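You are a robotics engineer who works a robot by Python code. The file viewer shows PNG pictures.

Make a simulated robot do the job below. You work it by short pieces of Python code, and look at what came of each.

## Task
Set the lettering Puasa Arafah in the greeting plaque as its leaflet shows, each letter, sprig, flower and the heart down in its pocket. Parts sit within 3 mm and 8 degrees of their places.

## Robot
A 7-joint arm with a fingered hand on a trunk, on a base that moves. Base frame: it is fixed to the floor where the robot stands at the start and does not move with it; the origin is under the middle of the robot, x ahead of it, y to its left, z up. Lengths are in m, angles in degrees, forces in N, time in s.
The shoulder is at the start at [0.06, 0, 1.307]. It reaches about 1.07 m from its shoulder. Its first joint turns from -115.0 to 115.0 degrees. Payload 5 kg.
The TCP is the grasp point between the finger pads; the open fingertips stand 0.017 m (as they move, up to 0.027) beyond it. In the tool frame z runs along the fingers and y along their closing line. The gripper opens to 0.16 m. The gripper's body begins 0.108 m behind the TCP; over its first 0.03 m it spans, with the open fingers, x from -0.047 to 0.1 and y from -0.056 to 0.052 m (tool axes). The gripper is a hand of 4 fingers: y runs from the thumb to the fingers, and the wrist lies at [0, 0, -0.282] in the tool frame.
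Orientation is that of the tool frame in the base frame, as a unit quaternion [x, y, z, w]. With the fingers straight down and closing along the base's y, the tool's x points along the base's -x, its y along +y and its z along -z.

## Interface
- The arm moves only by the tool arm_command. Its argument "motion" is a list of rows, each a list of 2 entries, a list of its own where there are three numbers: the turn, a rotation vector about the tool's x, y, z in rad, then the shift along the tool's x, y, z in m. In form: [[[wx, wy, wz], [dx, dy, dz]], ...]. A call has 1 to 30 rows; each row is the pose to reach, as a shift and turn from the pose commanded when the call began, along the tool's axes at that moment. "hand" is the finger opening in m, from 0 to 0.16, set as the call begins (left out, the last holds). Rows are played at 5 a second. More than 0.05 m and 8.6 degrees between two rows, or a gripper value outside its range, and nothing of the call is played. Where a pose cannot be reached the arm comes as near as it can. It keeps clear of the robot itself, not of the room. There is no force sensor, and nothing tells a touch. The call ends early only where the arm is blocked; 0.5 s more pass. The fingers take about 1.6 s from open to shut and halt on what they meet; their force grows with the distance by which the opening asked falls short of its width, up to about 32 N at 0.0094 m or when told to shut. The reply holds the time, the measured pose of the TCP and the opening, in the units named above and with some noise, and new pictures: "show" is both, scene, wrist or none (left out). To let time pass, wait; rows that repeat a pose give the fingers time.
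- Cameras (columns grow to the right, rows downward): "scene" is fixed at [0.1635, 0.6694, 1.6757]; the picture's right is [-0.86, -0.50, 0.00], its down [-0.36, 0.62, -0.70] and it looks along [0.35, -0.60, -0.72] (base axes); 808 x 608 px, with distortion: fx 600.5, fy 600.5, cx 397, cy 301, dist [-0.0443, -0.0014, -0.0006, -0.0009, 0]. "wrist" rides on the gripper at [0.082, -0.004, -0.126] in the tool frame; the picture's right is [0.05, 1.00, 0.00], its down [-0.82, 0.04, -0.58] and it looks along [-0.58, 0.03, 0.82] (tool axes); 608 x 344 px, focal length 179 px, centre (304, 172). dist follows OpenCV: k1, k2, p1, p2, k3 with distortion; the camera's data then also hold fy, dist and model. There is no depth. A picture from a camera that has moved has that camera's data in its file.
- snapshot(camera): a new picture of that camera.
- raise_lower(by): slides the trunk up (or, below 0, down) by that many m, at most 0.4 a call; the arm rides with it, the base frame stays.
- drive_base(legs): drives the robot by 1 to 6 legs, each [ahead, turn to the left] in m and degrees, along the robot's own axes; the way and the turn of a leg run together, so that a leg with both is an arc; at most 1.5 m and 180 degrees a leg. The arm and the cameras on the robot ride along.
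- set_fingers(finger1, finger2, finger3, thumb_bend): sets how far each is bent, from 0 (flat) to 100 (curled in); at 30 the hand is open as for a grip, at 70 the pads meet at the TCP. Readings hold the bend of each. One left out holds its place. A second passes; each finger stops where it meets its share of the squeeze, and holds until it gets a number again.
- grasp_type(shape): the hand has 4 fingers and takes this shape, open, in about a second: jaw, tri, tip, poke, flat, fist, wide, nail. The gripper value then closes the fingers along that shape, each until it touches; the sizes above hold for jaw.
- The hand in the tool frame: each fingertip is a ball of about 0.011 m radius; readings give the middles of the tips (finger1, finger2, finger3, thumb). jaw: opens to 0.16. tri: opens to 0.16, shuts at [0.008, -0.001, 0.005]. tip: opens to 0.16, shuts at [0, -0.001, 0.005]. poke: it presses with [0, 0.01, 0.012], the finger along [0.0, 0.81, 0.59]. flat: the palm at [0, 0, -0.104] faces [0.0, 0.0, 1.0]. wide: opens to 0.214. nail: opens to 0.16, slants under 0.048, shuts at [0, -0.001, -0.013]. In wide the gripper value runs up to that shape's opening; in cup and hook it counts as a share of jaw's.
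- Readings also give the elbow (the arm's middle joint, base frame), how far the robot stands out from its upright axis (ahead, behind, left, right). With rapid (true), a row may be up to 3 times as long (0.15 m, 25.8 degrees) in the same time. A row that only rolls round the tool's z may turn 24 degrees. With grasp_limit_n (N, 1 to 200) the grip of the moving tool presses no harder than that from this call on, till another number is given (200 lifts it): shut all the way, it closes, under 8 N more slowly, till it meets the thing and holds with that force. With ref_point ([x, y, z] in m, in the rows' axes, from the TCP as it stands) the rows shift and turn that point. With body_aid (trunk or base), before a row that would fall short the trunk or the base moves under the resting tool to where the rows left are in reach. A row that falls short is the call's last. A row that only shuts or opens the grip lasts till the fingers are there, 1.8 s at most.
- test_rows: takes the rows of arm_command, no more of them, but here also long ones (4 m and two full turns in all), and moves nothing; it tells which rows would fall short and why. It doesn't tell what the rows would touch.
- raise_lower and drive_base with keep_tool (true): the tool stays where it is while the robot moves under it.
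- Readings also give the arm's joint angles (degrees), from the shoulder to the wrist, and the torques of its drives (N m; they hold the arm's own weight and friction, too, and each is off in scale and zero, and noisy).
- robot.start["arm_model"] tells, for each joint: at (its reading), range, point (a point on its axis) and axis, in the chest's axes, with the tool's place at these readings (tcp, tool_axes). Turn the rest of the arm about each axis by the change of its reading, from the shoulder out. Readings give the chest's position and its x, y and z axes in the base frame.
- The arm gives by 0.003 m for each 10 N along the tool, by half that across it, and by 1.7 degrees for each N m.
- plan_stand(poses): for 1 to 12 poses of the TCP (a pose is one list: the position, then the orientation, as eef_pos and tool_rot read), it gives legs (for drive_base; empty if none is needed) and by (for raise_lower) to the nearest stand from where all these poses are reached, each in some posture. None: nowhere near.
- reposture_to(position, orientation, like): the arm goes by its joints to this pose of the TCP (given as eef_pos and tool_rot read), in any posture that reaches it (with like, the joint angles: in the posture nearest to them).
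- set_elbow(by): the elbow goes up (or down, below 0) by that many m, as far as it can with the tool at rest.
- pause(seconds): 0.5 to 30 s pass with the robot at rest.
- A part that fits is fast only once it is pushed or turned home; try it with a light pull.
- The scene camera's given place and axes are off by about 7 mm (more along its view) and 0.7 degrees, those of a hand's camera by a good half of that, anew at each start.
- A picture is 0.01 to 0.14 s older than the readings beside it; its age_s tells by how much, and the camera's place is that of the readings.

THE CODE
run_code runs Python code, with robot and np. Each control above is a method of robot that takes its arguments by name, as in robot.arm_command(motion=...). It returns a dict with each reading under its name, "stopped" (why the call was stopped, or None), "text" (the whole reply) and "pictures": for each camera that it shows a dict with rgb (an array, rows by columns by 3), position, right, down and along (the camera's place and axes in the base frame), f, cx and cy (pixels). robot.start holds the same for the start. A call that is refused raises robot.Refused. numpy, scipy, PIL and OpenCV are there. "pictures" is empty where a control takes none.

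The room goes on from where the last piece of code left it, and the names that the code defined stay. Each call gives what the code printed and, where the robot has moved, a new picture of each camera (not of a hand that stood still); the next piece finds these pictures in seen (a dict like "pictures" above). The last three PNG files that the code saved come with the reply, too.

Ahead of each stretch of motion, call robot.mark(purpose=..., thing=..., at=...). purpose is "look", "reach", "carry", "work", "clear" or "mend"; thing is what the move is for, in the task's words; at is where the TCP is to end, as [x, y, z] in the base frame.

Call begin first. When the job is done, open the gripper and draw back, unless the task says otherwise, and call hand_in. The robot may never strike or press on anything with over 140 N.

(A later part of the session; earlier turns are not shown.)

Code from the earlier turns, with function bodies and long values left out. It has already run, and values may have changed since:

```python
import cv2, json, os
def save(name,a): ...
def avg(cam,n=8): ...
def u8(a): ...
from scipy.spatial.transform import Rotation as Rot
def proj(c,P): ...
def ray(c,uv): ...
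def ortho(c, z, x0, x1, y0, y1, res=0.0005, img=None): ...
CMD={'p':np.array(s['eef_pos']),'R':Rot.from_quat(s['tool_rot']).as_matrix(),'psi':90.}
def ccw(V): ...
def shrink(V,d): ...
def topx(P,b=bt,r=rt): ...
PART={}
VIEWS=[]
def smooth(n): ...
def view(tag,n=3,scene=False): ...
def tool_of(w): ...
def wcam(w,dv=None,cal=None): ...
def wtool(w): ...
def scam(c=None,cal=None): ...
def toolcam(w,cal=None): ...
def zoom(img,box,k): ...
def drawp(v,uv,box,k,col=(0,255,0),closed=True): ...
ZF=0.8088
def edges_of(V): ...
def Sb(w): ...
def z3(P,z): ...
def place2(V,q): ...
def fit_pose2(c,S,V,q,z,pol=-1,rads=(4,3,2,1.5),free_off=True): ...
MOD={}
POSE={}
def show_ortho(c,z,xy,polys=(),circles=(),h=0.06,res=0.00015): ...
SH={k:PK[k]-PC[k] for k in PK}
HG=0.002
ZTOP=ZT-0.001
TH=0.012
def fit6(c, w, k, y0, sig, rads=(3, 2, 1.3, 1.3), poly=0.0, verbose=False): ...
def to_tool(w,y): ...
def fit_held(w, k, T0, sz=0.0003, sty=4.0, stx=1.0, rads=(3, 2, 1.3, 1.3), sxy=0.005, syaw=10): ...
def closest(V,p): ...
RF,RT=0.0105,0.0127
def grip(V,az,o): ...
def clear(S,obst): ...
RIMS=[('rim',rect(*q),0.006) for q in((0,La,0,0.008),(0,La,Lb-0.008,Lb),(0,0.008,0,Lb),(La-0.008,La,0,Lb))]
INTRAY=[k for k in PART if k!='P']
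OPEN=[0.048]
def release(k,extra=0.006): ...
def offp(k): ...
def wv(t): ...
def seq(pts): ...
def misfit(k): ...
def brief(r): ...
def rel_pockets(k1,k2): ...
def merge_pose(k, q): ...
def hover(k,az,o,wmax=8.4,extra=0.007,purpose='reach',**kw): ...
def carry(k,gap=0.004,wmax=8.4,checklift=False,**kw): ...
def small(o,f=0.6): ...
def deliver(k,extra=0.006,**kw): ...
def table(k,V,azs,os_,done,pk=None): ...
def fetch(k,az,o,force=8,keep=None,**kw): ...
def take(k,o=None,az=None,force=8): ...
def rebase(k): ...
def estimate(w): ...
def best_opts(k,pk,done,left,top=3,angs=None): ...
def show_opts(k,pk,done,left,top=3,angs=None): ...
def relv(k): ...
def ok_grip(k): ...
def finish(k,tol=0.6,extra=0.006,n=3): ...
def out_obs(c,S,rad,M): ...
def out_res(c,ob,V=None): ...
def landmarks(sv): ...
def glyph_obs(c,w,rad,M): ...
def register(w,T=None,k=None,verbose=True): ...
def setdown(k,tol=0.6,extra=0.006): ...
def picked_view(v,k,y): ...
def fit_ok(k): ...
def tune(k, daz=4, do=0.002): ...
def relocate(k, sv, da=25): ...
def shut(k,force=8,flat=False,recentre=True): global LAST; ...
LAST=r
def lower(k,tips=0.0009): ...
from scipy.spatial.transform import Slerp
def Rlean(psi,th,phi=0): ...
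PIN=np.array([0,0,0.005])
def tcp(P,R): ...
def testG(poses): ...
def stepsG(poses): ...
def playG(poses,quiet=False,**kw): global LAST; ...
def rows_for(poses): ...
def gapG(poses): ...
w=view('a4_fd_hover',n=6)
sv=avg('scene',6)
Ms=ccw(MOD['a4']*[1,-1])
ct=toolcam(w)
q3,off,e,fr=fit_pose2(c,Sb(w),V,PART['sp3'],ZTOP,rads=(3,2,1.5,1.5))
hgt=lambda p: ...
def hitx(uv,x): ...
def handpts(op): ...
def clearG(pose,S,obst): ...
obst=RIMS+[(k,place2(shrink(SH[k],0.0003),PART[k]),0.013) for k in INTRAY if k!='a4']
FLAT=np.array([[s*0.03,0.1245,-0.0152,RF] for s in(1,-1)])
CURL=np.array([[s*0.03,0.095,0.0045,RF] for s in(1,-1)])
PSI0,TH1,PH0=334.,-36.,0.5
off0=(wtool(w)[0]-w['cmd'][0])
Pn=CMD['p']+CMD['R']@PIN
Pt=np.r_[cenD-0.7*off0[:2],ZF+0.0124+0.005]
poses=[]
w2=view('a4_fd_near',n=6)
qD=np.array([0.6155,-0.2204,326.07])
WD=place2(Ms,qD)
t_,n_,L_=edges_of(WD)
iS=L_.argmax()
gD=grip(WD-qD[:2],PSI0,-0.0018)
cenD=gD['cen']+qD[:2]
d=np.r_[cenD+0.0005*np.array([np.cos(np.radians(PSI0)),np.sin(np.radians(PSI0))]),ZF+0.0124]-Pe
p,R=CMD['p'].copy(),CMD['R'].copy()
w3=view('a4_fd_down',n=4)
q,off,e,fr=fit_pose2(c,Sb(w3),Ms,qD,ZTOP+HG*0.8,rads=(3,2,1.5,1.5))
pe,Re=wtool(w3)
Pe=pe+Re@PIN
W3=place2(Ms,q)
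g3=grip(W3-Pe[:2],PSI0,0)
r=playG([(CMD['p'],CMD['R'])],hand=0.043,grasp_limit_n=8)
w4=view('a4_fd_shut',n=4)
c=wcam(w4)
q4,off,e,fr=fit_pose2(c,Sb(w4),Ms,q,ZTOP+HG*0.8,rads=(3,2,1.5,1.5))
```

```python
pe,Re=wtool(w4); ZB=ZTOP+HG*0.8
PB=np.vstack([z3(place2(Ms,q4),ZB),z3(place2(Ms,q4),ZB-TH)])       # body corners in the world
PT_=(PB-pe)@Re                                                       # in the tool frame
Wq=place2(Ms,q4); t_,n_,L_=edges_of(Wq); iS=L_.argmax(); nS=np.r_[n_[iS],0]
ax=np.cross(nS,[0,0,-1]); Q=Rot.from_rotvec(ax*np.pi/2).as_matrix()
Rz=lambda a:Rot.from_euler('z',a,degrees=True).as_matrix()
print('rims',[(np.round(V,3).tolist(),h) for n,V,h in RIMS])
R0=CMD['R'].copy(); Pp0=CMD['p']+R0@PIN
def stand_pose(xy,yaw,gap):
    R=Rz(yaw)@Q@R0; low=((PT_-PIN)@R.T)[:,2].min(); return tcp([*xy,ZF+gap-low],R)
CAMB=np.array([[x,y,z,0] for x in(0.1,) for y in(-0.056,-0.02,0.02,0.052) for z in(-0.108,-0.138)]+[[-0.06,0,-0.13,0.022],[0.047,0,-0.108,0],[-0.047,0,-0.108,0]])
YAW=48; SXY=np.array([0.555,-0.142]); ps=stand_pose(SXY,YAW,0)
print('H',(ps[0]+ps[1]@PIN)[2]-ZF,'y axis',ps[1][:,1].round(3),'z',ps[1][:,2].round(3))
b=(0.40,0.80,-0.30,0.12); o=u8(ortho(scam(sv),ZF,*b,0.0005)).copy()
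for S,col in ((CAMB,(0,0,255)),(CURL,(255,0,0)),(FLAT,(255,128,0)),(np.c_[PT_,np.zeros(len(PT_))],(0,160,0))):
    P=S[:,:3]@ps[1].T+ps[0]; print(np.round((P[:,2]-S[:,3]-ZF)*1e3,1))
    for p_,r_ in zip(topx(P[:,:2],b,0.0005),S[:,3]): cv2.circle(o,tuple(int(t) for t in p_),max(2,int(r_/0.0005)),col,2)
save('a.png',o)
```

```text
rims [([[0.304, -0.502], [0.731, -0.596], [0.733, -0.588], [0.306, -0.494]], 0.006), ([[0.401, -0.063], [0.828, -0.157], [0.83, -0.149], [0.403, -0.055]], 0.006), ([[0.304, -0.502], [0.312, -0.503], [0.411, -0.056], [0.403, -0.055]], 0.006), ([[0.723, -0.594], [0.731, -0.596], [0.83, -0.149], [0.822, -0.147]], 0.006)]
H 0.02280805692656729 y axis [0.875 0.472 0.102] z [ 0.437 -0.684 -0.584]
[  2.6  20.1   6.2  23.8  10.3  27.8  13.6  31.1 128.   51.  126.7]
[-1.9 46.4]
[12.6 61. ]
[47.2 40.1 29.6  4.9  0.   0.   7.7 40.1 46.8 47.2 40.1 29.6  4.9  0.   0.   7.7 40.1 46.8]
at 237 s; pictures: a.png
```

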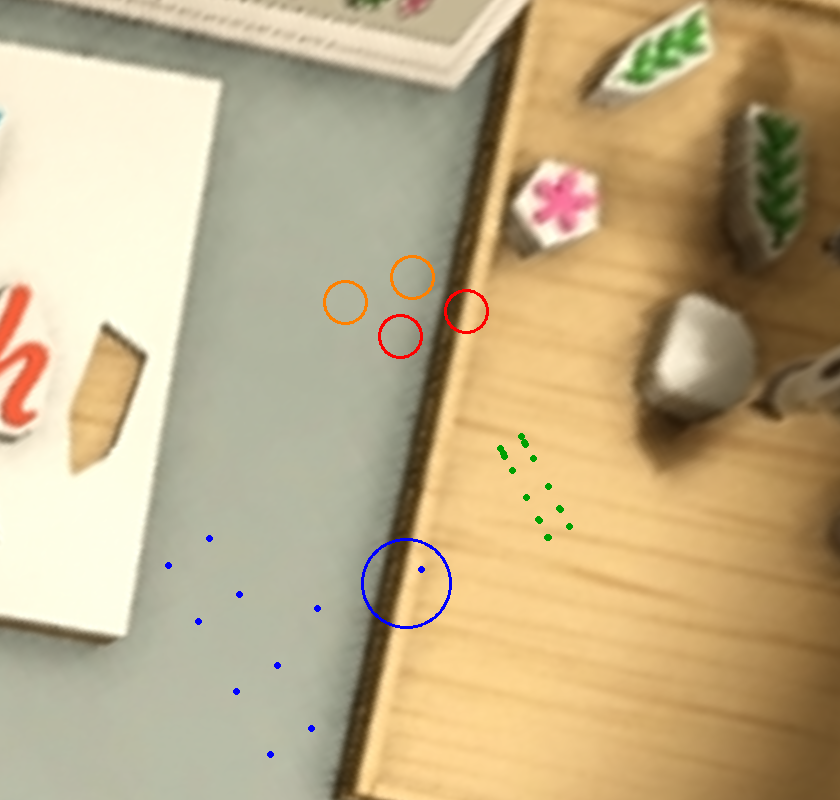

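```python
SXY=np.array([0.556,-0.137]); ps=stand_pose(SXY,YAW,0.004); Pend=ps[0]+ps[1]@PIN
poses=[tcp(Pp0+[0,0,dz],R0) for dz in (0.005,0.014,0.026)]
u=smooth(16)
for i,a in enumerate(u):
    R=Rz(YAW*a)@Rot.from_rotvec(ax*np.pi/2*a).as_matrix()@R0
    P=Pp0+(Pend-Pp0)*a; P[2]=ZF+np.interp(i,[0,2,11,15],[0.048,0.054,0.050,0.040]); poses.append(tcp(P,R))
poses+=[tcp(Pend+[0,0,dz],ps[1]) for dz in (0.006,0.0015,0)]
print(len(poses),stepsG(poses),gapG(poses),testG(poses))
PTS=np.c_[PT_,np.zeros(len(PT_))]
for nm,S in (('part',PTS),('curl',CURL),('cam',CAMB)):
    print(nm,[(round(clearG(p,S,obst)[0][0]*1e3),round(clearG(p,S,obst)[1]*1e3)) for p in poses])
```

```text
22 (np.float64(0.01200000000000001), np.float64(7.082555372353134)) 0.08115753211870225 every row is in reach
part [(34, 6), (34, 15), (37, 27), (44, 36), (50, 37), (50, 37), (50, 35), (50, 33), (50, 31), (50, 29), (50, 28), (50, 26), (50, 25), (48, 25), (44, 25), (40, 23), (35, 21), (31, 19), (28, 17), (25, 10), (24, 5), (24, 4)]
curl [(7, -9), (7, 0), (9, 12), (14, 23), (17, 29), (23, 36), (26, 39), (30, 43), (35, 47), (35, 48), (32, 45), (29, 42), (27, 39), (30, 36), (27, 33), (24, 28), (24, 23), (25, 19), (25, 15), (22, 8), (20, 4), (20, 2)]
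cam [(50, 70), (50, 79), (50, 91), (50, 105), (50, 119), (50, 134), (50, 145), (50, 154), (50, 161), (50, 156), (50, 143), (50, 129), (50, 114), (50, 98), (50, 82), (50, 63), (50, 44), (40, 29), (34, 20), (32, 13), (31, 8), (31, 7)]
at 237 s; pictures: scene, wrist
```

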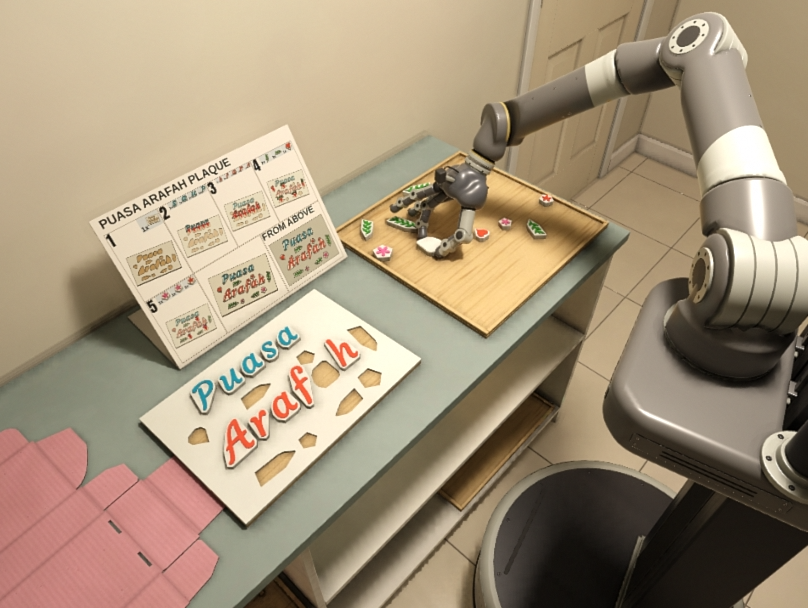

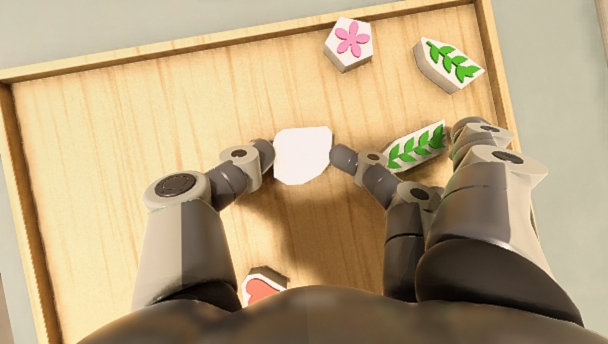

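```python
robot.mark(purpose='mend',thing='red letter a: stand it on its edge',at=[float(v) for v in ps[0]])
r=playG(poses); print(r['fingertips'])
w5=view('a4_up',n=5); c=wcam(w5); s5=avg('scene',5)
o=zoom(w5['rgb'],(220,70,420,200),5); uv=proj(toolcam(w5),PT_); drawp(o,uv[:9],(220,70,420,200),5,(255,0,0)); save('a.png',o)
pe,Re=wtool(w5); PW=PT_@Re.T+pe; print('lowest mm',(PW[:,2]-ZF).round(4)[[4,5,13,14]]*1e3)
cs=scam(s5); uv=proj(cs,PW); x0,y0=(uv.mean(0)-[70,60]).astype(int); box=(x0,y0,x0+140,y0+110); o=zoom(s5['rgb'],box,7); drawp(o,uv[:9],box,7,(255,0,0)); save('b.png',o)
```

```text
t 241.5 stopped None pos [0.5565, -0.1325, 0.8379] open 0.0407 q [-12.5, 48.7, -3.5, 128.3, -126.6, 59.2, 79.0] bend [1.0, 59.0, 1.0, 60.0]
  err mm [ 2.7  1.1 -0.4] deg 0.06
[[0.0295, 0.126, -0.0152], [0.0009, 0.031, 0.0077], [-0.0301, 0.1239, -0.0144], [0.0, -0.0339, 0.0039]]
lowest mm [3.8 3.7 3.8 3.7]
at 242 s; pictures: scene, wrist, a.png, b.png
```

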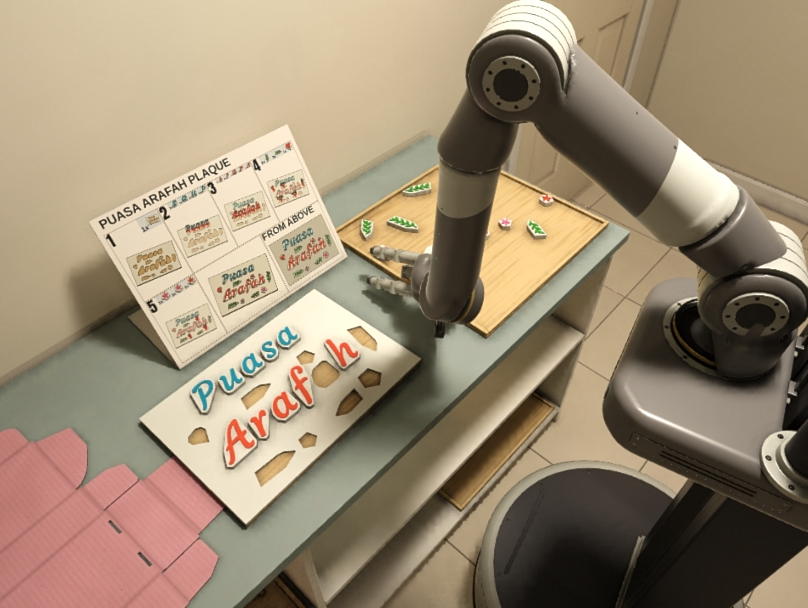

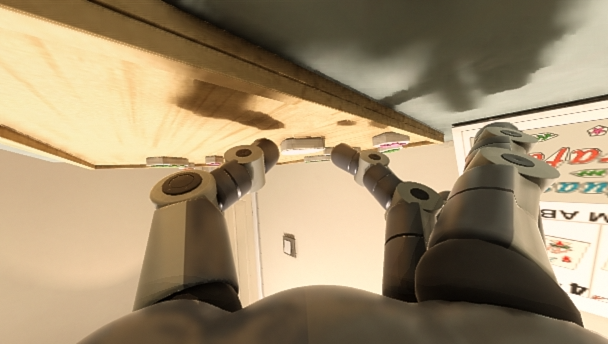

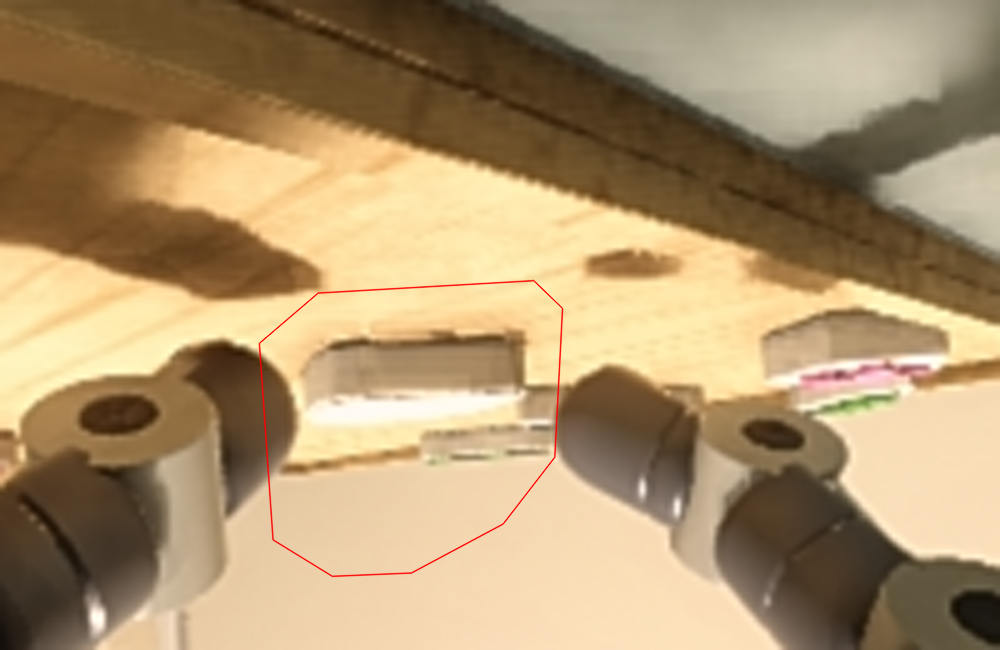

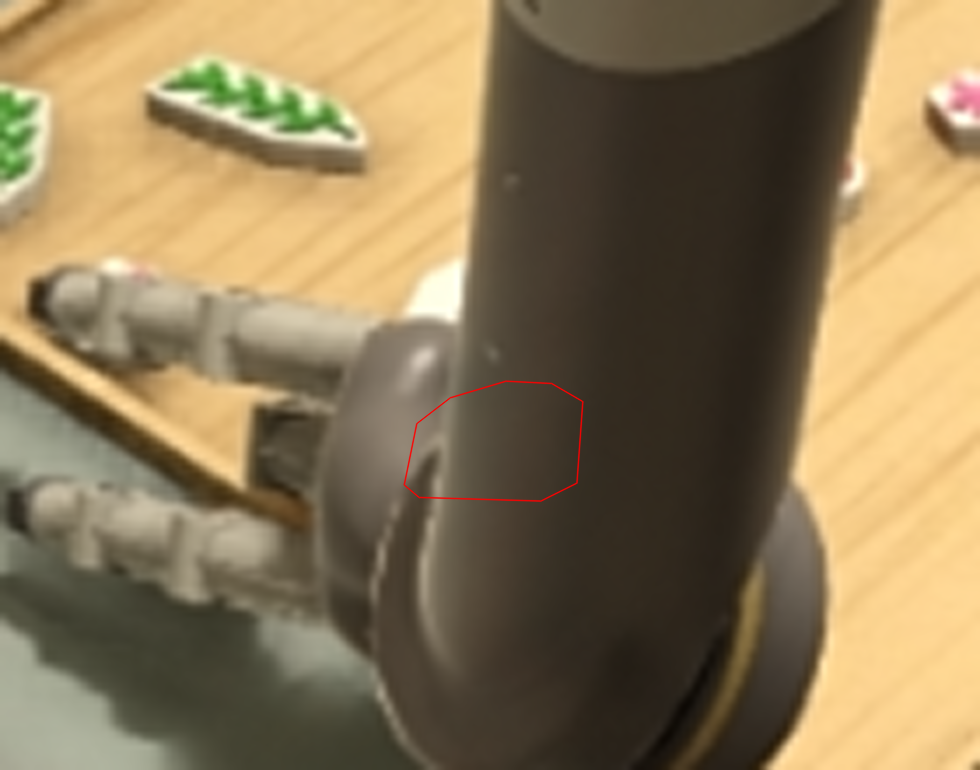

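```python
w6=avg('wrist',12); w6.update(tag='side',cmd=w5['cmd'],read=w5['read']); c=wcam(w6)
box=(270,122,420,172); k=9
o=zoom(w6['rgb']*1.2,box,k); o2=o.copy()
Wq=place2(Ms,q4)
for z,col in ((ZF+0.002,(255,0,0)),(ZF+0.014,(255,0,0))): drawp(o2,proj(c,z3(Wq,z)),box,k,col)
for kk in ('flb','sp3'):
    for z in (ZF,ZTOP): drawp(o2,proj(c,z3(place2(shrink(SH[kk],0.0003),PART[kk]),z)),box,k,(0,0,255))
save('a.png',np.vstack([o,o2]))
```

```text
at 242 s; pictures: a.png
```

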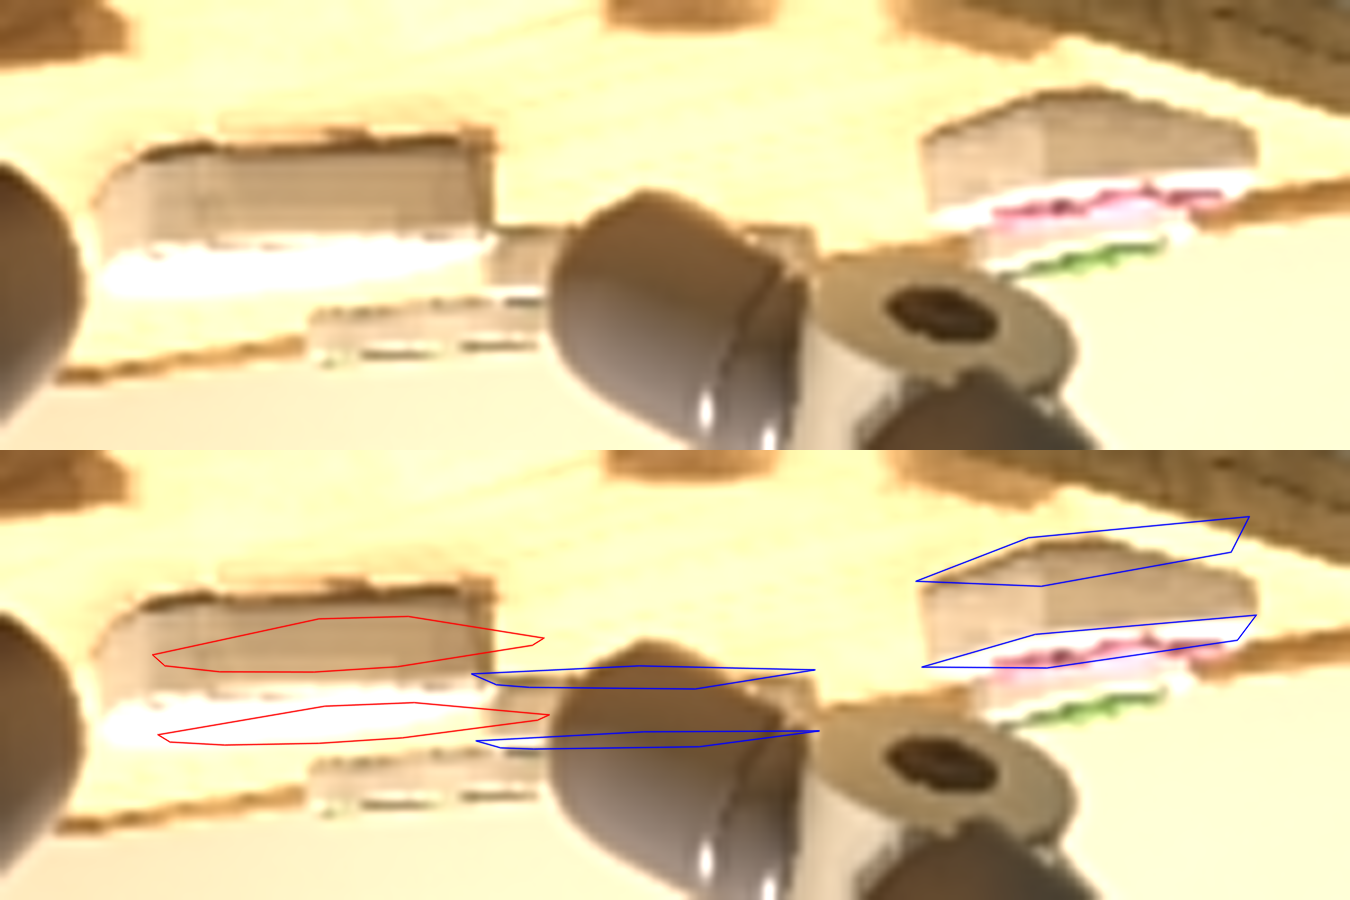

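```python
def contact_angles(V,T,tips,rf=RF,rt=RT,zlo=-TH,zhi=0):
    t,R=T; out=[]
    for B,r in ((np.array(tips[1]),rf),(np.array(tips[3]),rt)):
        b=R.T@(B-t); X,m=closest(ccw(V),b[:2]); X=np.r_[X,np.clip(b[2],zlo,zhi)]; d=np.linalg.norm(b-X); out.append((X,(b-X)/d,d-r,b[2],m))
    axs=out[0][0]-out[1][0]; axs/=np.linalg.norm(axs)
    return ' | '.join('ang %4.1f dz %4.1f pen %4.1f m %4.1f'%(np.degrees(np.arccos(s*(o[1]@axs))),o[3]*1e3,-o[2]*1e3,o[4]*1e3) for s,o in zip((1,-1),out))
import contextlib, io
for k in ['P','a2','u','a1','s','r','A','f','h','a4','a3']:
    try:
        vd=[v for v in VIEWS if v['tag']==k+'_down'][-1]; q=POSE[k]
        y,sd,e,fr=fit6(wcam(vd),vd,k,np.r_[q[:2],ZTOP,q[2],0,0],np.array([.01,.01,0.0003,10,.01,.01])); T0=to_tool(vd,y)
        for tag in ('_shut','_pre'):
            vs=[v for v in VIEWS if v['tag']==k+tag]
            if not vs: continue
            v=vs[-1]; T,txt=fit_held(v,k,T0,sz=0.002,stx=4); print(k,tag,'t',v['read']['t'],contact_angles(MOD[k],T,v['read']['fingertips']),'||',txt[:52])
    except Exception as e: print(k,repr(e))
pe,Re=wtool(w4); print('face-down',contact_angles(Ms,(Re.T@(np.r_[q4[:2],ZB]-pe),Re.T@Rz(q4[2])),w4['read']['fingertips']))
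```

```text
P _shut t 13.3 ang  8.0 dz -2.5 pen  2.1 m  6.1 | ang  4.2 dz  0.6 pen  0.9 m  3.8 || d mm [ 0.74  0.67 -0.32] deg [-0.41 -0.04 -0.23] sd 
P _pre t 21.0 ang  7.7 dz -0.9 pen  2.7 m  6.5 | ang  3.9 dz  0.1 pen  1.4 m  3.0 || d mm [ 0.39  0.85 -0.82] deg [ 0.53 -1.24 -0.1 ] sd 
a2 _pre t 38.2 ang  0.5 dz -0.3 pen  2.5 m  7.2 | ang 17.0 dz  3.1 pen  2.5 m  2.9 || d mm [ 0.46  0.51 -0.81] deg [-1.45  0.65  0.22] sd 
u _pre t 58.7 ang  2.8 dz -1.4 pen  2.3 m 15.0 | ang  7.6 dz  1.6 pen  2.8 m  9.8 || d mm [ 0.46  0.52 -1.22] deg [-0.24  1.49  0.6 ] sd 
a1 _shut t 87.4 ang  2.5 dz -1.6 pen  1.2 m 14.5 | ang  3.9 dz  0.9 pen  2.0 m  2.2 || d mm [ 0.85  1.39 -1.59] deg [-0.37  0.94 -0.28] sd 
a1 _pre t 96.0 ang  2.3 dz -1.4 pen  1.5 m 14.5 | ang  3.0 dz  0.6 pen  2.5 m  2.2 || d mm [ 0.75  1.73 -1.52] deg [-0.26  1.23 -0.43] sd 
s _shut t 110.4 ang  3.8 dz -1.4 pen  2.1 m  3.8 | ang  6.5 dz  0.6 pen  2.5 m  0.0 || d mm [ 0.44  0.27 -1.43] deg [-0.46  3.41 -0.41] sd 
s _pre t 118.4 ang  3.9 dz -1.8 pen  2.3 m  3.7 | ang  6.2 dz  1.2 pen  2.3 m  0.0 || d mm [ 0.24  0.42 -1.28] deg [-1.36  0.6  -0.75] sd 
r _shut t 128.6 ang  0.5 dz -0.3 pen  2.5 m  5.4 | ang  8.3 dz  1.6 pen  2.0 m  0.3 || d mm [ 0.06  1.11 -0.49] deg [-0.37 -0.79 -0.56] sd 
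r _pre t 134.7 ang  1.1 dz -0.7 pen  2.6 m  5.2 | ang  3.6 dz  0.8 pen  2.0 m  0.2 || d mm [ 0.15  1.24 -1.05] deg [ 0.01 -0.56 -0.91] sd 
A _shut t 147.2 ang  6.4 dz -1.7 pen  1.8 m 11.7 | ang  6.2 dz  1.2 pen  3.9 m  0.0 || d mm [ 0.28  0.11 -1.33] deg [-0.46  1.12  0.23] sd 
A _pre t 154.5 ang  5.8 dz -0.9 pen  2.1 m 11.3 | ang 10.7 dz  1.7 pen  3.6 m  0.0 || d mm [-0.01  0.39 -0.66] deg [-0.32  1.26  0.34] sd 
f _shut t 166.0 ang  2.4 dz -0.2 pen  2.9 m  7.9 | ang 12.1 dz  2.3 pen  1.6 m 11.2 || d mm [ 0.06 -0.75 -0.41] deg [-1.01  0.11 -0.09] sd 
f _pre t 172.6 ang  8.7 dz  1.1 pen  2.8 m  7.4 | ang 15.6 dz  2.8 pen  1.9 m 11.8 || d mm [-0.3   0.27  0.7 ] deg [ 0.43 -0.31 -0.25] sd 
h _shut t 182.5 ang  7.3 dz -0.6 pen  2.1 m 15.7 | ang  8.2 dz  0.5 pen  2.7 m 24.7 || d mm [ 0.34 -0.03 -1.03] deg [0.32 0.77 0.11] sd [0.
h _pre t 187.6 ang  7.4 dz -1.0 pen  2.2 m 15.9 | ang  8.8 dz  1.0 pen  2.7 m 24.6 || d mm [ 0.54  0.01 -1.03] deg [-0.47  0.77  0.04] sd 
a4 _shut t 203.1 ang  4.8 dz  0.4 pen  2.2 m 11.3 | ang 11.8 dz  2.1 pen  1.9 m  7.3 || d mm [-0.14 -3.62 -0.47] deg [-0.11  0.34 -0.21] sd 
a3 _shut t 219.2 ang  3.3 dz -0.8 pen  2.3 m 13.7 | ang  5.8 dz  1.2 pen  1.0 m  6.1 || d mm [ 0.27  0.04 -0.2 ] deg [-0.02  0.58  0.06] sd 
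a3 _pre t 223.8 ang  4.0 dz -1.8 pen  2.0 m 14.2 | ang  3.2 dz  0.3 pen  2.9 m  5.4 || d mm [ 0.57 -0.28 -1.05] deg [0.   0.9  0.27] sd [0.
face-down ang  1.1 dz -0.5 pen  3.2 m  5.3 | ang  6.0 dz -0.6 pen  1.8 m 11.8
at 242 s; pictures: none, as the robot has not moved
```

```python
def blend(P1,R1,n,zs=None):
    P0_=CMD['p']+CMD['R']@PIN; sl=Slerp([0,1],Rot.from_matrix([CMD['R'],R1])); out=[]
    for i,a in enumerate(smooth(n)):
        P=P0_+(np.array(P1)-P0_)*a
        if zs is not None: P[2]=np.interp((i+1)/n,*zs)
        out.append(tcp(P,sl(a).as_matrix()))
    return out
z0=(CMD['p']+CMD['R']@PIN)[2]
poses=blend([0.604,-0.215,0.866],Rlean(374,-14),11,zs=([0,0.3,1],[z0,0.862,0.866]))
print(stepsG(poses),gapG(poses),testG(poses))
for nm,S in (('flat',FLAT),('cam',CAMB),('tips',handpts(0.055))): print(nm,min(round(clearG(p,S,obst)[0][0]*1e3) for p in poses),min(round(clearG(p,S,obst)[1]*1e3) for p in poses))
assert stepsG(poses)[1]<8.55
robot.mark(purpose='mend',thing='red letter a, lying face down',at=[0.604,-0.215,0.826])
OPEN[0]=0.0555; r=playG(poses,hand=OPEN[0])
w=view('a4_fd_hover2',n=6); c=wcam(w); sv=avg('scene',6)
save('a.png',small(show_ortho(c,ZB,[0.604,-0.215],[(place2(Ms,q4),(255,0,0)),(place2(SH['sp3'],PART['sp3']),(0,255,0))],h=0.08,res=0.0002),1.0))
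```

```text
(np.float64(0.013268329788191181), np.float64(7.32609561629296)) 0.08063309819894843 every row is in reach
flat 50 27
cam 34 22
tips 27 19
t 244.2 stopped None pos [0.605, -0.216, 0.8703] open 0.0544 q [48.3, 54.1, 32.6, 85.1, -36.0, 66.0, -46.4] bend [1.0, 56.0, 1.0, 56.0]
  err mm [ 0.7  0.2 -0.6] deg 0.3
at 244 s; pictures: scene, wrist, a.png
```

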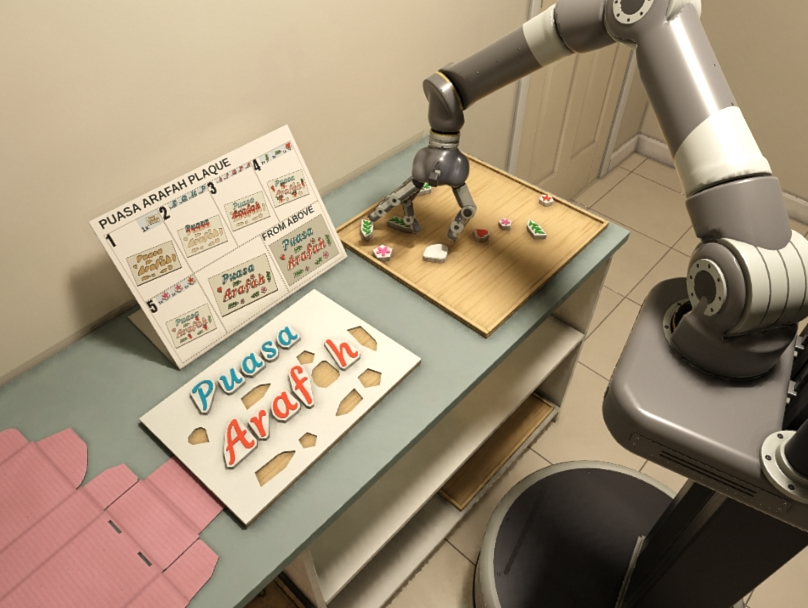

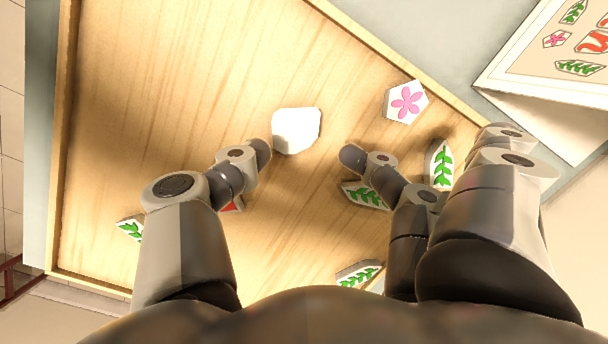

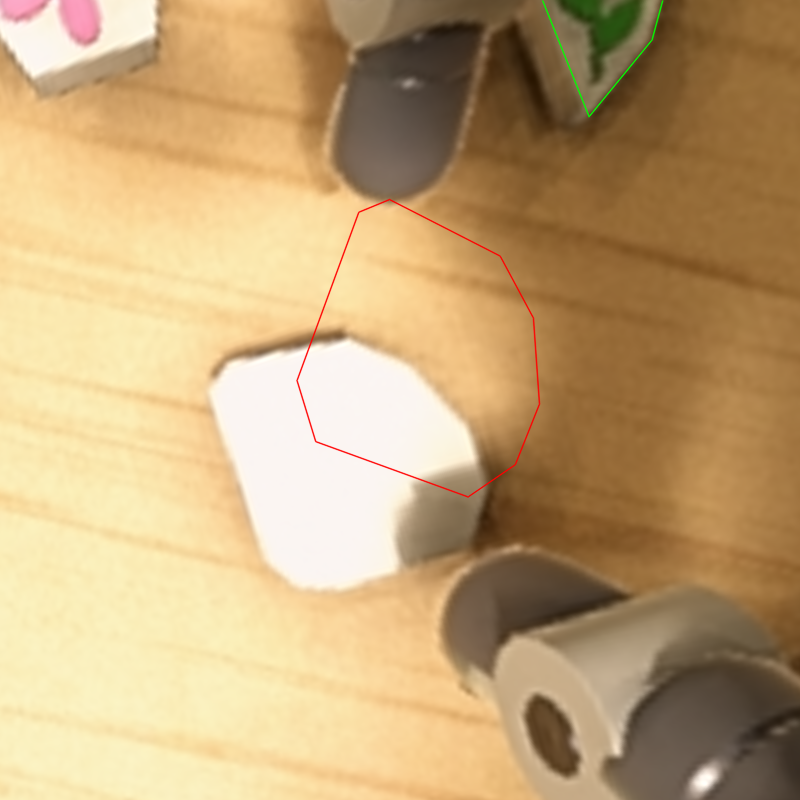

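```python
q,off,e,fr=fit_pose2(c,Sb(w),Ms,[0.591,-0.2045,363],ZB,rads=(5,4,3,2,1.5,1.5)); print(q,off,e,fr); qD=q.copy(); WD=place2(Ms,qD)
# refresh the neighbours' poses from this view
for kk in ('flb','sp4'):
    best=None
    for da in np.arange(-36,37,8) if kk=='flb' else (-6,0,6):
        qq,of_,e_,f_=fit_pose2(c,Sb(w),shrink(SH[kk],0.0004),PART[kk]+[0,0,da],ZTOP,rads=(3,2,1.5,1.5))
        if best is None or e_/f_**3<best[0]: best=(e_/f_**3,qq,of_,e_,f_)
    print(kk,PART[kk],best)
ims=show_ortho(c,ZTOP,[0.67,-0.19],[(place2(shrink(SH[kk],0.0004),PART[kk]),(0,255,0)) for kk in ('flb','sp4','sp3')]+[(WD,(255,0,0))],h=0.13,res=0.0003); save('a.png',ims)
obst=RIMS+[(k,place2(shrink(SH[k],0.0003),PART[k]),0.013) for k in INTRAY if k!='a4']
for dps in (7,8,10):
    psi=qD[2]+dps; g=grip(WD-qD[:2],psi,-0.001); cen=g['cen']+qD[:2]; pose=tcp([*cen,ZF+0.014],Rlean(psi,-36,0.5))
    print(round(psi,1),g['ang'],g['m'],clearG(pose,handpts(0.0555),obst),clearG(pose,FLAT,obst),clearG(pose,CURL,obst))
```

```text
[  0.5913283   -0.20430957 364.85959338] -8.034587260687808e-05 0.2018390808400905 0.9622641509433962
flb [  0.69084858  -0.14730488 138.        ] (np.float64(0.15468535581342338), array([  0.69075631,  -0.14763357, 136.17547128]), np.float64(0.00017137048490176385), np.float64(0.14749186825563995), np.float64(0.984251968503937))
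sp4 [ 0.76480188 -0.19870648 36.        ] (np.float64(0.21899608492676798), array([ 0.76455182, -0.19916322, 36.24970703]), np.float64(0.00016729922291971333), np.float64(0.20160089648821977), np.float64(0.9727891156462585))
371.9 9.051106057528942 (np.float64(0.0037939479376154464), np.float64(0.010612293064497465)) ((np.float64(0.03584335133364277), 'sp3'), np.float64(0.0017559978285775386)) ((np.float64(0.015515983009698154), 'sp3'), np.float64(0.0032950885602461375)) ((np.float64(0.009366400104023198), 'flb'), np.float64(-0.012899372169845316))
372.9 7.574455262067901 (np.float64(0.004408408024191199), np.float64(0.011254327003226563)) ((np.float64(0.036789305961011), 'sp3'), np.float64(0.0017559978285775386)) ((np.float64(0.017798903849397245), 'sp3'), np.float64(0.0032950885602461375)) ((np.float64(0.009366400104023198), 'flb'), np.float64(-0.012899372169845316))
374.9 4.633023567466946 (np.float64(0.005637536832346402), np.float64(0.012515885148463388)) ((np.float64(0.03640689426822718), 'flb'), np.float64(0.0017559978285775386)) ((np.float64(0.018164557954100942), 'sp4'), np.float64(0.0032950885602461375)) ((np.float64(0.009366400104023198), 'flb'), np.float64(-0.012899372169845316))
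at 244 s; pictures: a.png
```

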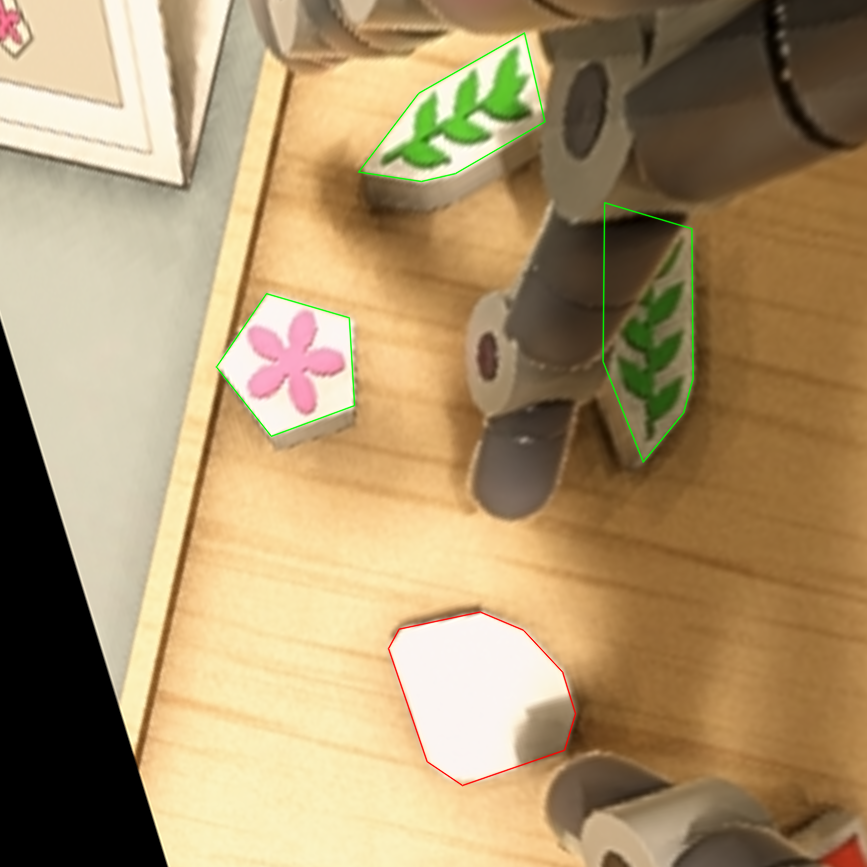

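```python
PART['flb']=np.array([0.69076,-0.14763,136.18]); PART['sp4']=np.array([0.76455,-0.19916,36.25])
PSI0=qD[2]+9; gD=grip(WD-qD[:2],PSI0,-0.001); cenD=gD['cen']+qD[:2]
off0=(wtool(w)[0]-w['cmd'][0]); print('offset',off0*1e3)
dv_=np.array([np.cos(np.radians(PSI0)),np.sin(np.radians(PSI0))])
Pn=CMD['p']+CMD['R']@PIN; Pt=np.r_[cenD+0.0005*dv_-0.7*off0[:2],ZF+0.0142+0.004]
poses=[]
for a,z in ((0.2,0.864),(0.5,0.859),(0.8,0.852),(0.97,0.844),(1,0.836),(1,0.830),(1,Pt[2])):
    P=Pn+(Pt-Pn)*a; P[2]=z; poses.append(tcp(P,Rlean(374+(PSI0-374)*a,-14+(TH1+14)*a,PH0*a)))
print(stepsG(poses),testG(poses),[round(clearG(p,handpts(0.054),obst+[('a4',WD,0.0142)])[0][0]*1e3,1) for p in poses])
r=playG(poses)
w2=view('a4_fd_near2',n=6); c=wcam(w2)
for z in (ZTOP,ZTOP+HG):
    q,off,e,fr=fit_pose2(c,Sb(w2),Ms,qD,z,rads=(3,2,1.5,1.5)); print(z,q,off,e,fr)
print('tcp est-cmd',(wtool(w2)[0]-w2['cmd'][0])*1e3,(tool_of(w2)[0]-w2['cmd'][0])*1e3)
```

```text
offset [0.40109844 0.14989157 0.16150525]
(np.float64(0.008520429141864391), np.float64(6.601708050107874)) every row is in reach [np.float64(30.3), np.float64(26.0), np.float64(20.1), np.float64(13.7), np.float64(7.9), np.float64(4.5), np.float64(3.3)]
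t 246.0 stopped None pos [0.5939, -0.2098, 0.8311] open 0.0544 q [51.9, 70.0, 34.7, 68.6, -33.1, 87.0, -66.0] bend [1.0, 56.0, 1.0, 56.0]
  err mm [ 0.9 -1.8  0.2] deg 0.22
0.8211521022631019 [  0.59168088  -0.20519396 364.23050627] 0.0003398925928539665 0.20308258907101984 0.9874213836477987
0.8231521022631019 [  0.59165478  -0.20541845 364.26396301] 3.2089695238582095e-05 0.2087163006788092 0.9685534591194969
tcp est-cmd [ 0.67007376 -0.87474842 -0.03455014] [ 1.13499816 -0.8079404  -0.33975655]
at 246 s; pictures: scene, wrist
```

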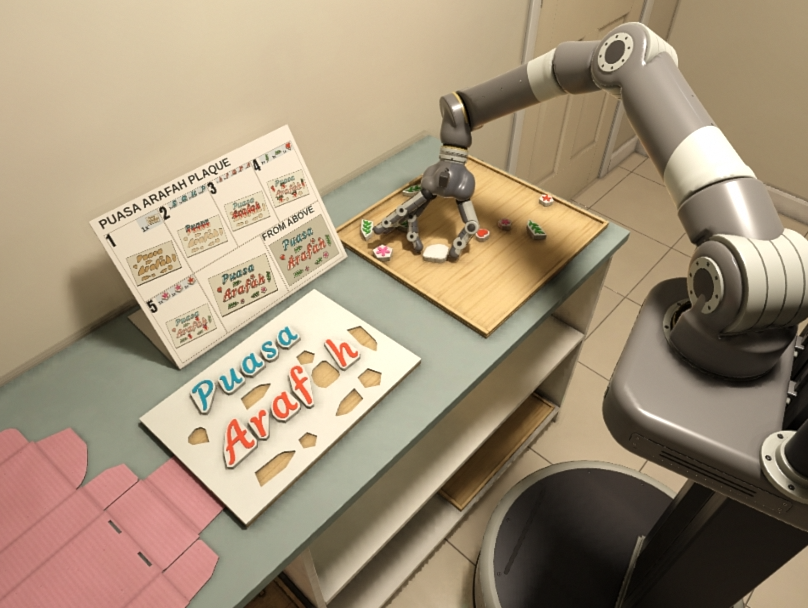

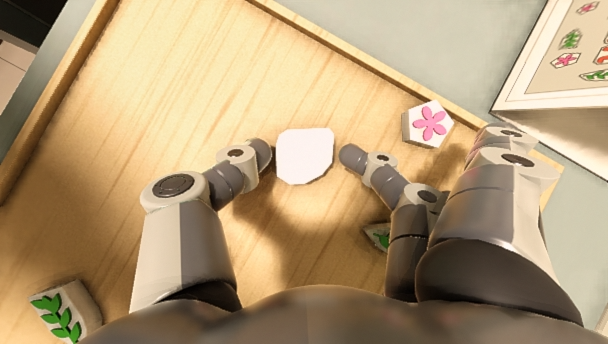

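```python
ZB=ZTOP+HG
qD=q.copy(); WD=place2(Ms,qD); gD=grip(WD-qD[:2],PSI0,-0.001); cenD=gD['cen']+qD[:2]
pe,Re=wtool(w2); Pe=pe+Re@PIN; d=np.r_[cenD+0.0005*dv_,ZF+0.0140]-Pe; print(d*1e3)
p,R=CMD['p'].copy(),CMD['R'].copy()
r=playG([(p+d*[1,1,0.7],R),(p+d,R)])
w3=view('a4_fd_down2',n=4); c=wcam(w3); q3_,off,e,fr=fit_pose2(c,Sb(w3),Ms,qD,ZB,rads=(3,2,1.5,1.5)); pe,Re=wtool(w3); Pe=pe+Re@PIN
W3=place2(Ms,q3_); g3=grip(W3-Pe[:2],PSI0,0); print(q3_,off,'pinch z',Pe[2]-ZF,g3)
assert g3['m'][0]>0.002 and np.linalg.norm(g3['cen'])<0.002
OPEN[0]=0; r=playG([(CMD['p'],CMD['R'])],hand=0.0,grasp_limit_n=8); print(r['fingertips'])
assert 0.040<r['opening']<0.049
R0=CMD['R'].copy(); Pp0=CMD['p']+R0@PIN
r=playG([tcp(Pp0+[0,0,dz],R0) for dz in (0.005,0.014,0.024)]); print(r['fingertips'])
w4=view('a4_fd_lift',n=4); c=wcam(w4); dzl=wtool(w4)[0][2]-pe[2]
q4,off,e,fr=fit_pose2(c,Sb(w4),Ms,q3_,ZB+dzl,rads=(3,2,1.5,1.5)); print(q4,off,e,fr,dzl)
box=(220,70,420,200); o=zoom(w4['rgb'],box,5); drawp(o,proj(c,z3(place2(Ms,q4),ZB+dzl)),box,5,(255,0,0)); save('a.png',o)
```

```text
[-0.05496995 -0.12482034 -4.16365477]
t 246.5 stopped None pos [0.5937, -0.2092, 0.828] open 0.0546 q [51.8, 70.3, 34.6, 68.3, -33.0, 86.9, -66.0] bend [1.0, 56.0, 1.0, 56.0]
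  err mm [ 0.7 -1.1  1.3] deg 0.24
[  0.59156562  -0.20482228 364.23876813] -0.000131909851591618 pinch z 0.014876161842541813 {'az': np.float64(373.8595933774065), 'o': 0, 'ang': np.float64(5.187774463145237), 'skew': np.float64(0.6379501379616477), 'w': np.float64(0.04819999999999833), 'cen': array([-0.00058253, -0.00014373]), 'm': (np.float64(0.0053653880023406784), np.float64(0.012319223085204393))}
t 248.0 stopped None pos [0.5937, -0.2093, 0.8282] open 0.0434 q [52.0, 70.3, 34.7, 68.4, -32.9, 86.7, -66.1] bend [14.0, 60.0, 10.0, 58.0]
  err mm [ 0.7 -1.2  1.5] deg 0.17
[[0.0297, 0.1095, -0.0032], [-0.0004, 0.0293, 0.006], [-0.0301, 0.1154, -0.0068], [-0.0003, -0.0358, 0.0039]]
t 249.1 stopped None pos [0.5933, -0.2079, 0.8505] open 0.0433 q [52.4, 67.8, 35.0, 69.7, -32.6, 88.0, -66.1] bend [27.0, 60.0, 26.0, 58.0]
  err mm [ 0.3  0.2 -0.2] deg 0.07
[[0.0297, 0.0943, 0.0045], [-0.0004, 0.0293, 0.006], [-0.0303, 0.0957, 0.0038], [-0.0003, -0.0358, 0.0039]]
[  0.59010405  -0.20521082 365.12395502] -7.141620064271096e-05 0.19950861535378725 0.8616352201257862 0.023007179876917472
at 249 s; pictures: scene, wrist, a.png
```

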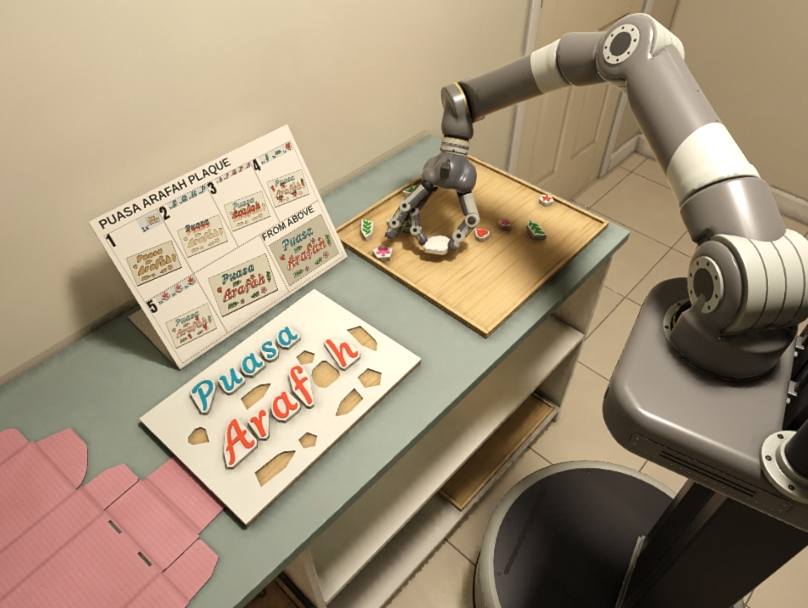

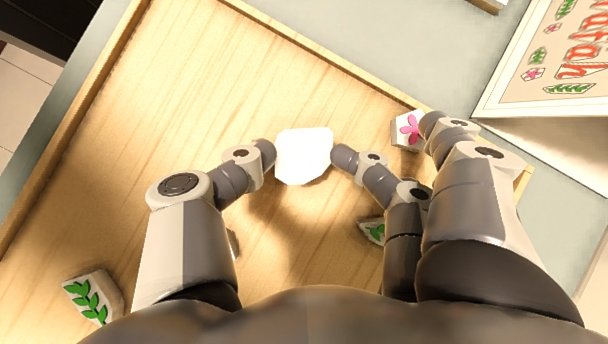

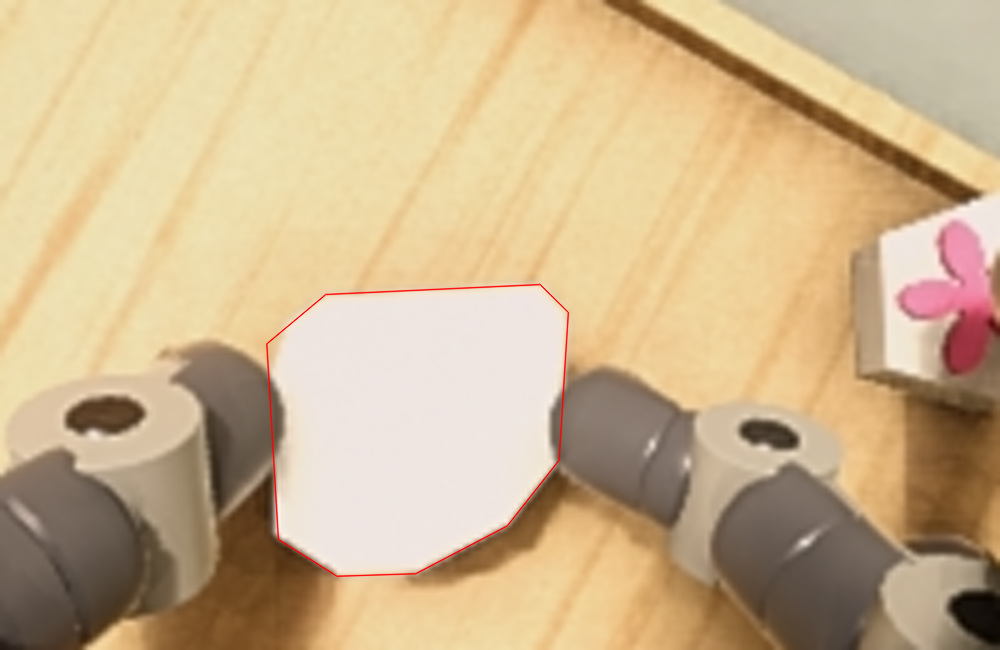

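```python
pe,Re=wtool(w4); Wq=place2(Ms,q4); PT_=(np.vstack([z3(Wq,ZB+dzl),z3(Wq,ZB+dzl-TH)])-pe)@Re
t_,n_,L_=edges_of(Wq); iS=L_.argmax(); nS=np.r_[n_[iS],0]; ax=np.cross(nS,[0,0,-1]); Q=Rot.from_rotvec(ax*np.pi/2).as_matrix()
YAW=382-PSI0; SXY=np.array([0.556,-0.138]); ps=stand_pose(SXY,YAW,0.004); Pend=ps[0]+ps[1]@PIN; Pp1=CMD['p']+R0@PIN
poses=[]; u=smooth(15)
for i,a in enumerate(u):
    R=Rz(YAW*a)@Rot.from_rotvec(ax*np.pi/2*a).as_matrix()@R0
    P=Pp1+(Pend-Pp1)*a; P[2]=ZF+np.interp(i,[0,2,10,14],[0.043,0.047,0.046,0.038]); poses.append(tcp(P,R))
poses+=[tcp(Pend+[0,0,dz],ps[1]) for dz in (0.005,0.001,0)]
print(len(poses),stepsG(poses),gapG(poses),testG(poses),Pend[2]-ZF,ps[1][:,1])
PTS=np.c_[PT_,np.zeros(len(PT_))]; mins={}
for nm,S in (('part',PTS),('curl',CURL),('cam',CAMB)):
    mins[nm]=[(round(clearG(p,S,obst)[0][0]*1e3),round(clearG(p,S,obst)[1]*1e3)) for p in poses]; print(nm,mins[nm])
assert stepsG(poses)[1]<8.55 and testG(poses).startswith('every') and min(m[0] for v in mins.values() for m in v)>4 and mins['curl'][-1][1]>-3
robot.mark(purpose='mend',thing='red letter a: stand it on its edge',at=[float(v) for v in ps[0]])
r=playG(poses); print(r['fingertips'])
w5=view('a4_up2',n=5); c=wcam(w5)
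o=zoom(w5['rgb'],box,5); uv=proj(toolcam(w5),PT_); drawp(o,uv[:9],box,5,(255,0,0)); save('a.png',o)
pe,Re=wtool(w5); PW=PT_@Re.T+pe; print('lowest mm',(PW[:,2]-ZF).round(4)[[4,5,13,14]]*1e3)
```

```text
18 (np.float64(0.006615608147067445), np.float64(6.743804166164359)) 0.08623019342869397 every row is in reach 0.026541103973255376 [0.88141433 0.46345332 0.09121292]
part [(50, 30), (50, 30), (50, 29), (50, 27), (50, 25), (50, 24), (50, 22), (49, 21), (46, 21), (43, 20), (40, 21), (37, 19), (33, 18), (31, 17), (29, 15), (26, 9), (25, 5), (25, 4)]
curl [(29, 18), (30, 23), (30, 29), (29, 33), (29, 37), (30, 42), (33, 40), (31, 37), (29, 34), (27, 31), (26, 28), (24, 24), (23, 19), (22, 15), (22, 12), (19, 6), (18, 2), (18, 1)]
cam [(50, 101), (50, 114), (50, 129), (50, 140), (50, 150), (50, 158), (50, 145), (50, 131), (50, 116), (50, 100), (50, 83), (50, 63), (47, 44), (37, 27), (34, 18), (32, 12), (31, 8), (31, 7)]
t 253.0 stopped None pos [0.5546, -0.1338, 0.8386] open 0.0431 q [-19.1, 49.5, -10.1, 127.9, -122.8, 53.7, 81.9] bend [27.0, 60.0, 28.0, 58.0]
  err mm [0.7 0.7 0.5] deg 0.22
[[0.0297, 0.0943, 0.0045], [-0.0004, 0.0293, 0.006], [-0.0296, 0.0934, 0.004], [-0.0003, -0.0358, 0.0039]]
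lowest mm [4.2 4.  4.2 4. ]
at 253 s; pictures: scene, wrist, a.png
```

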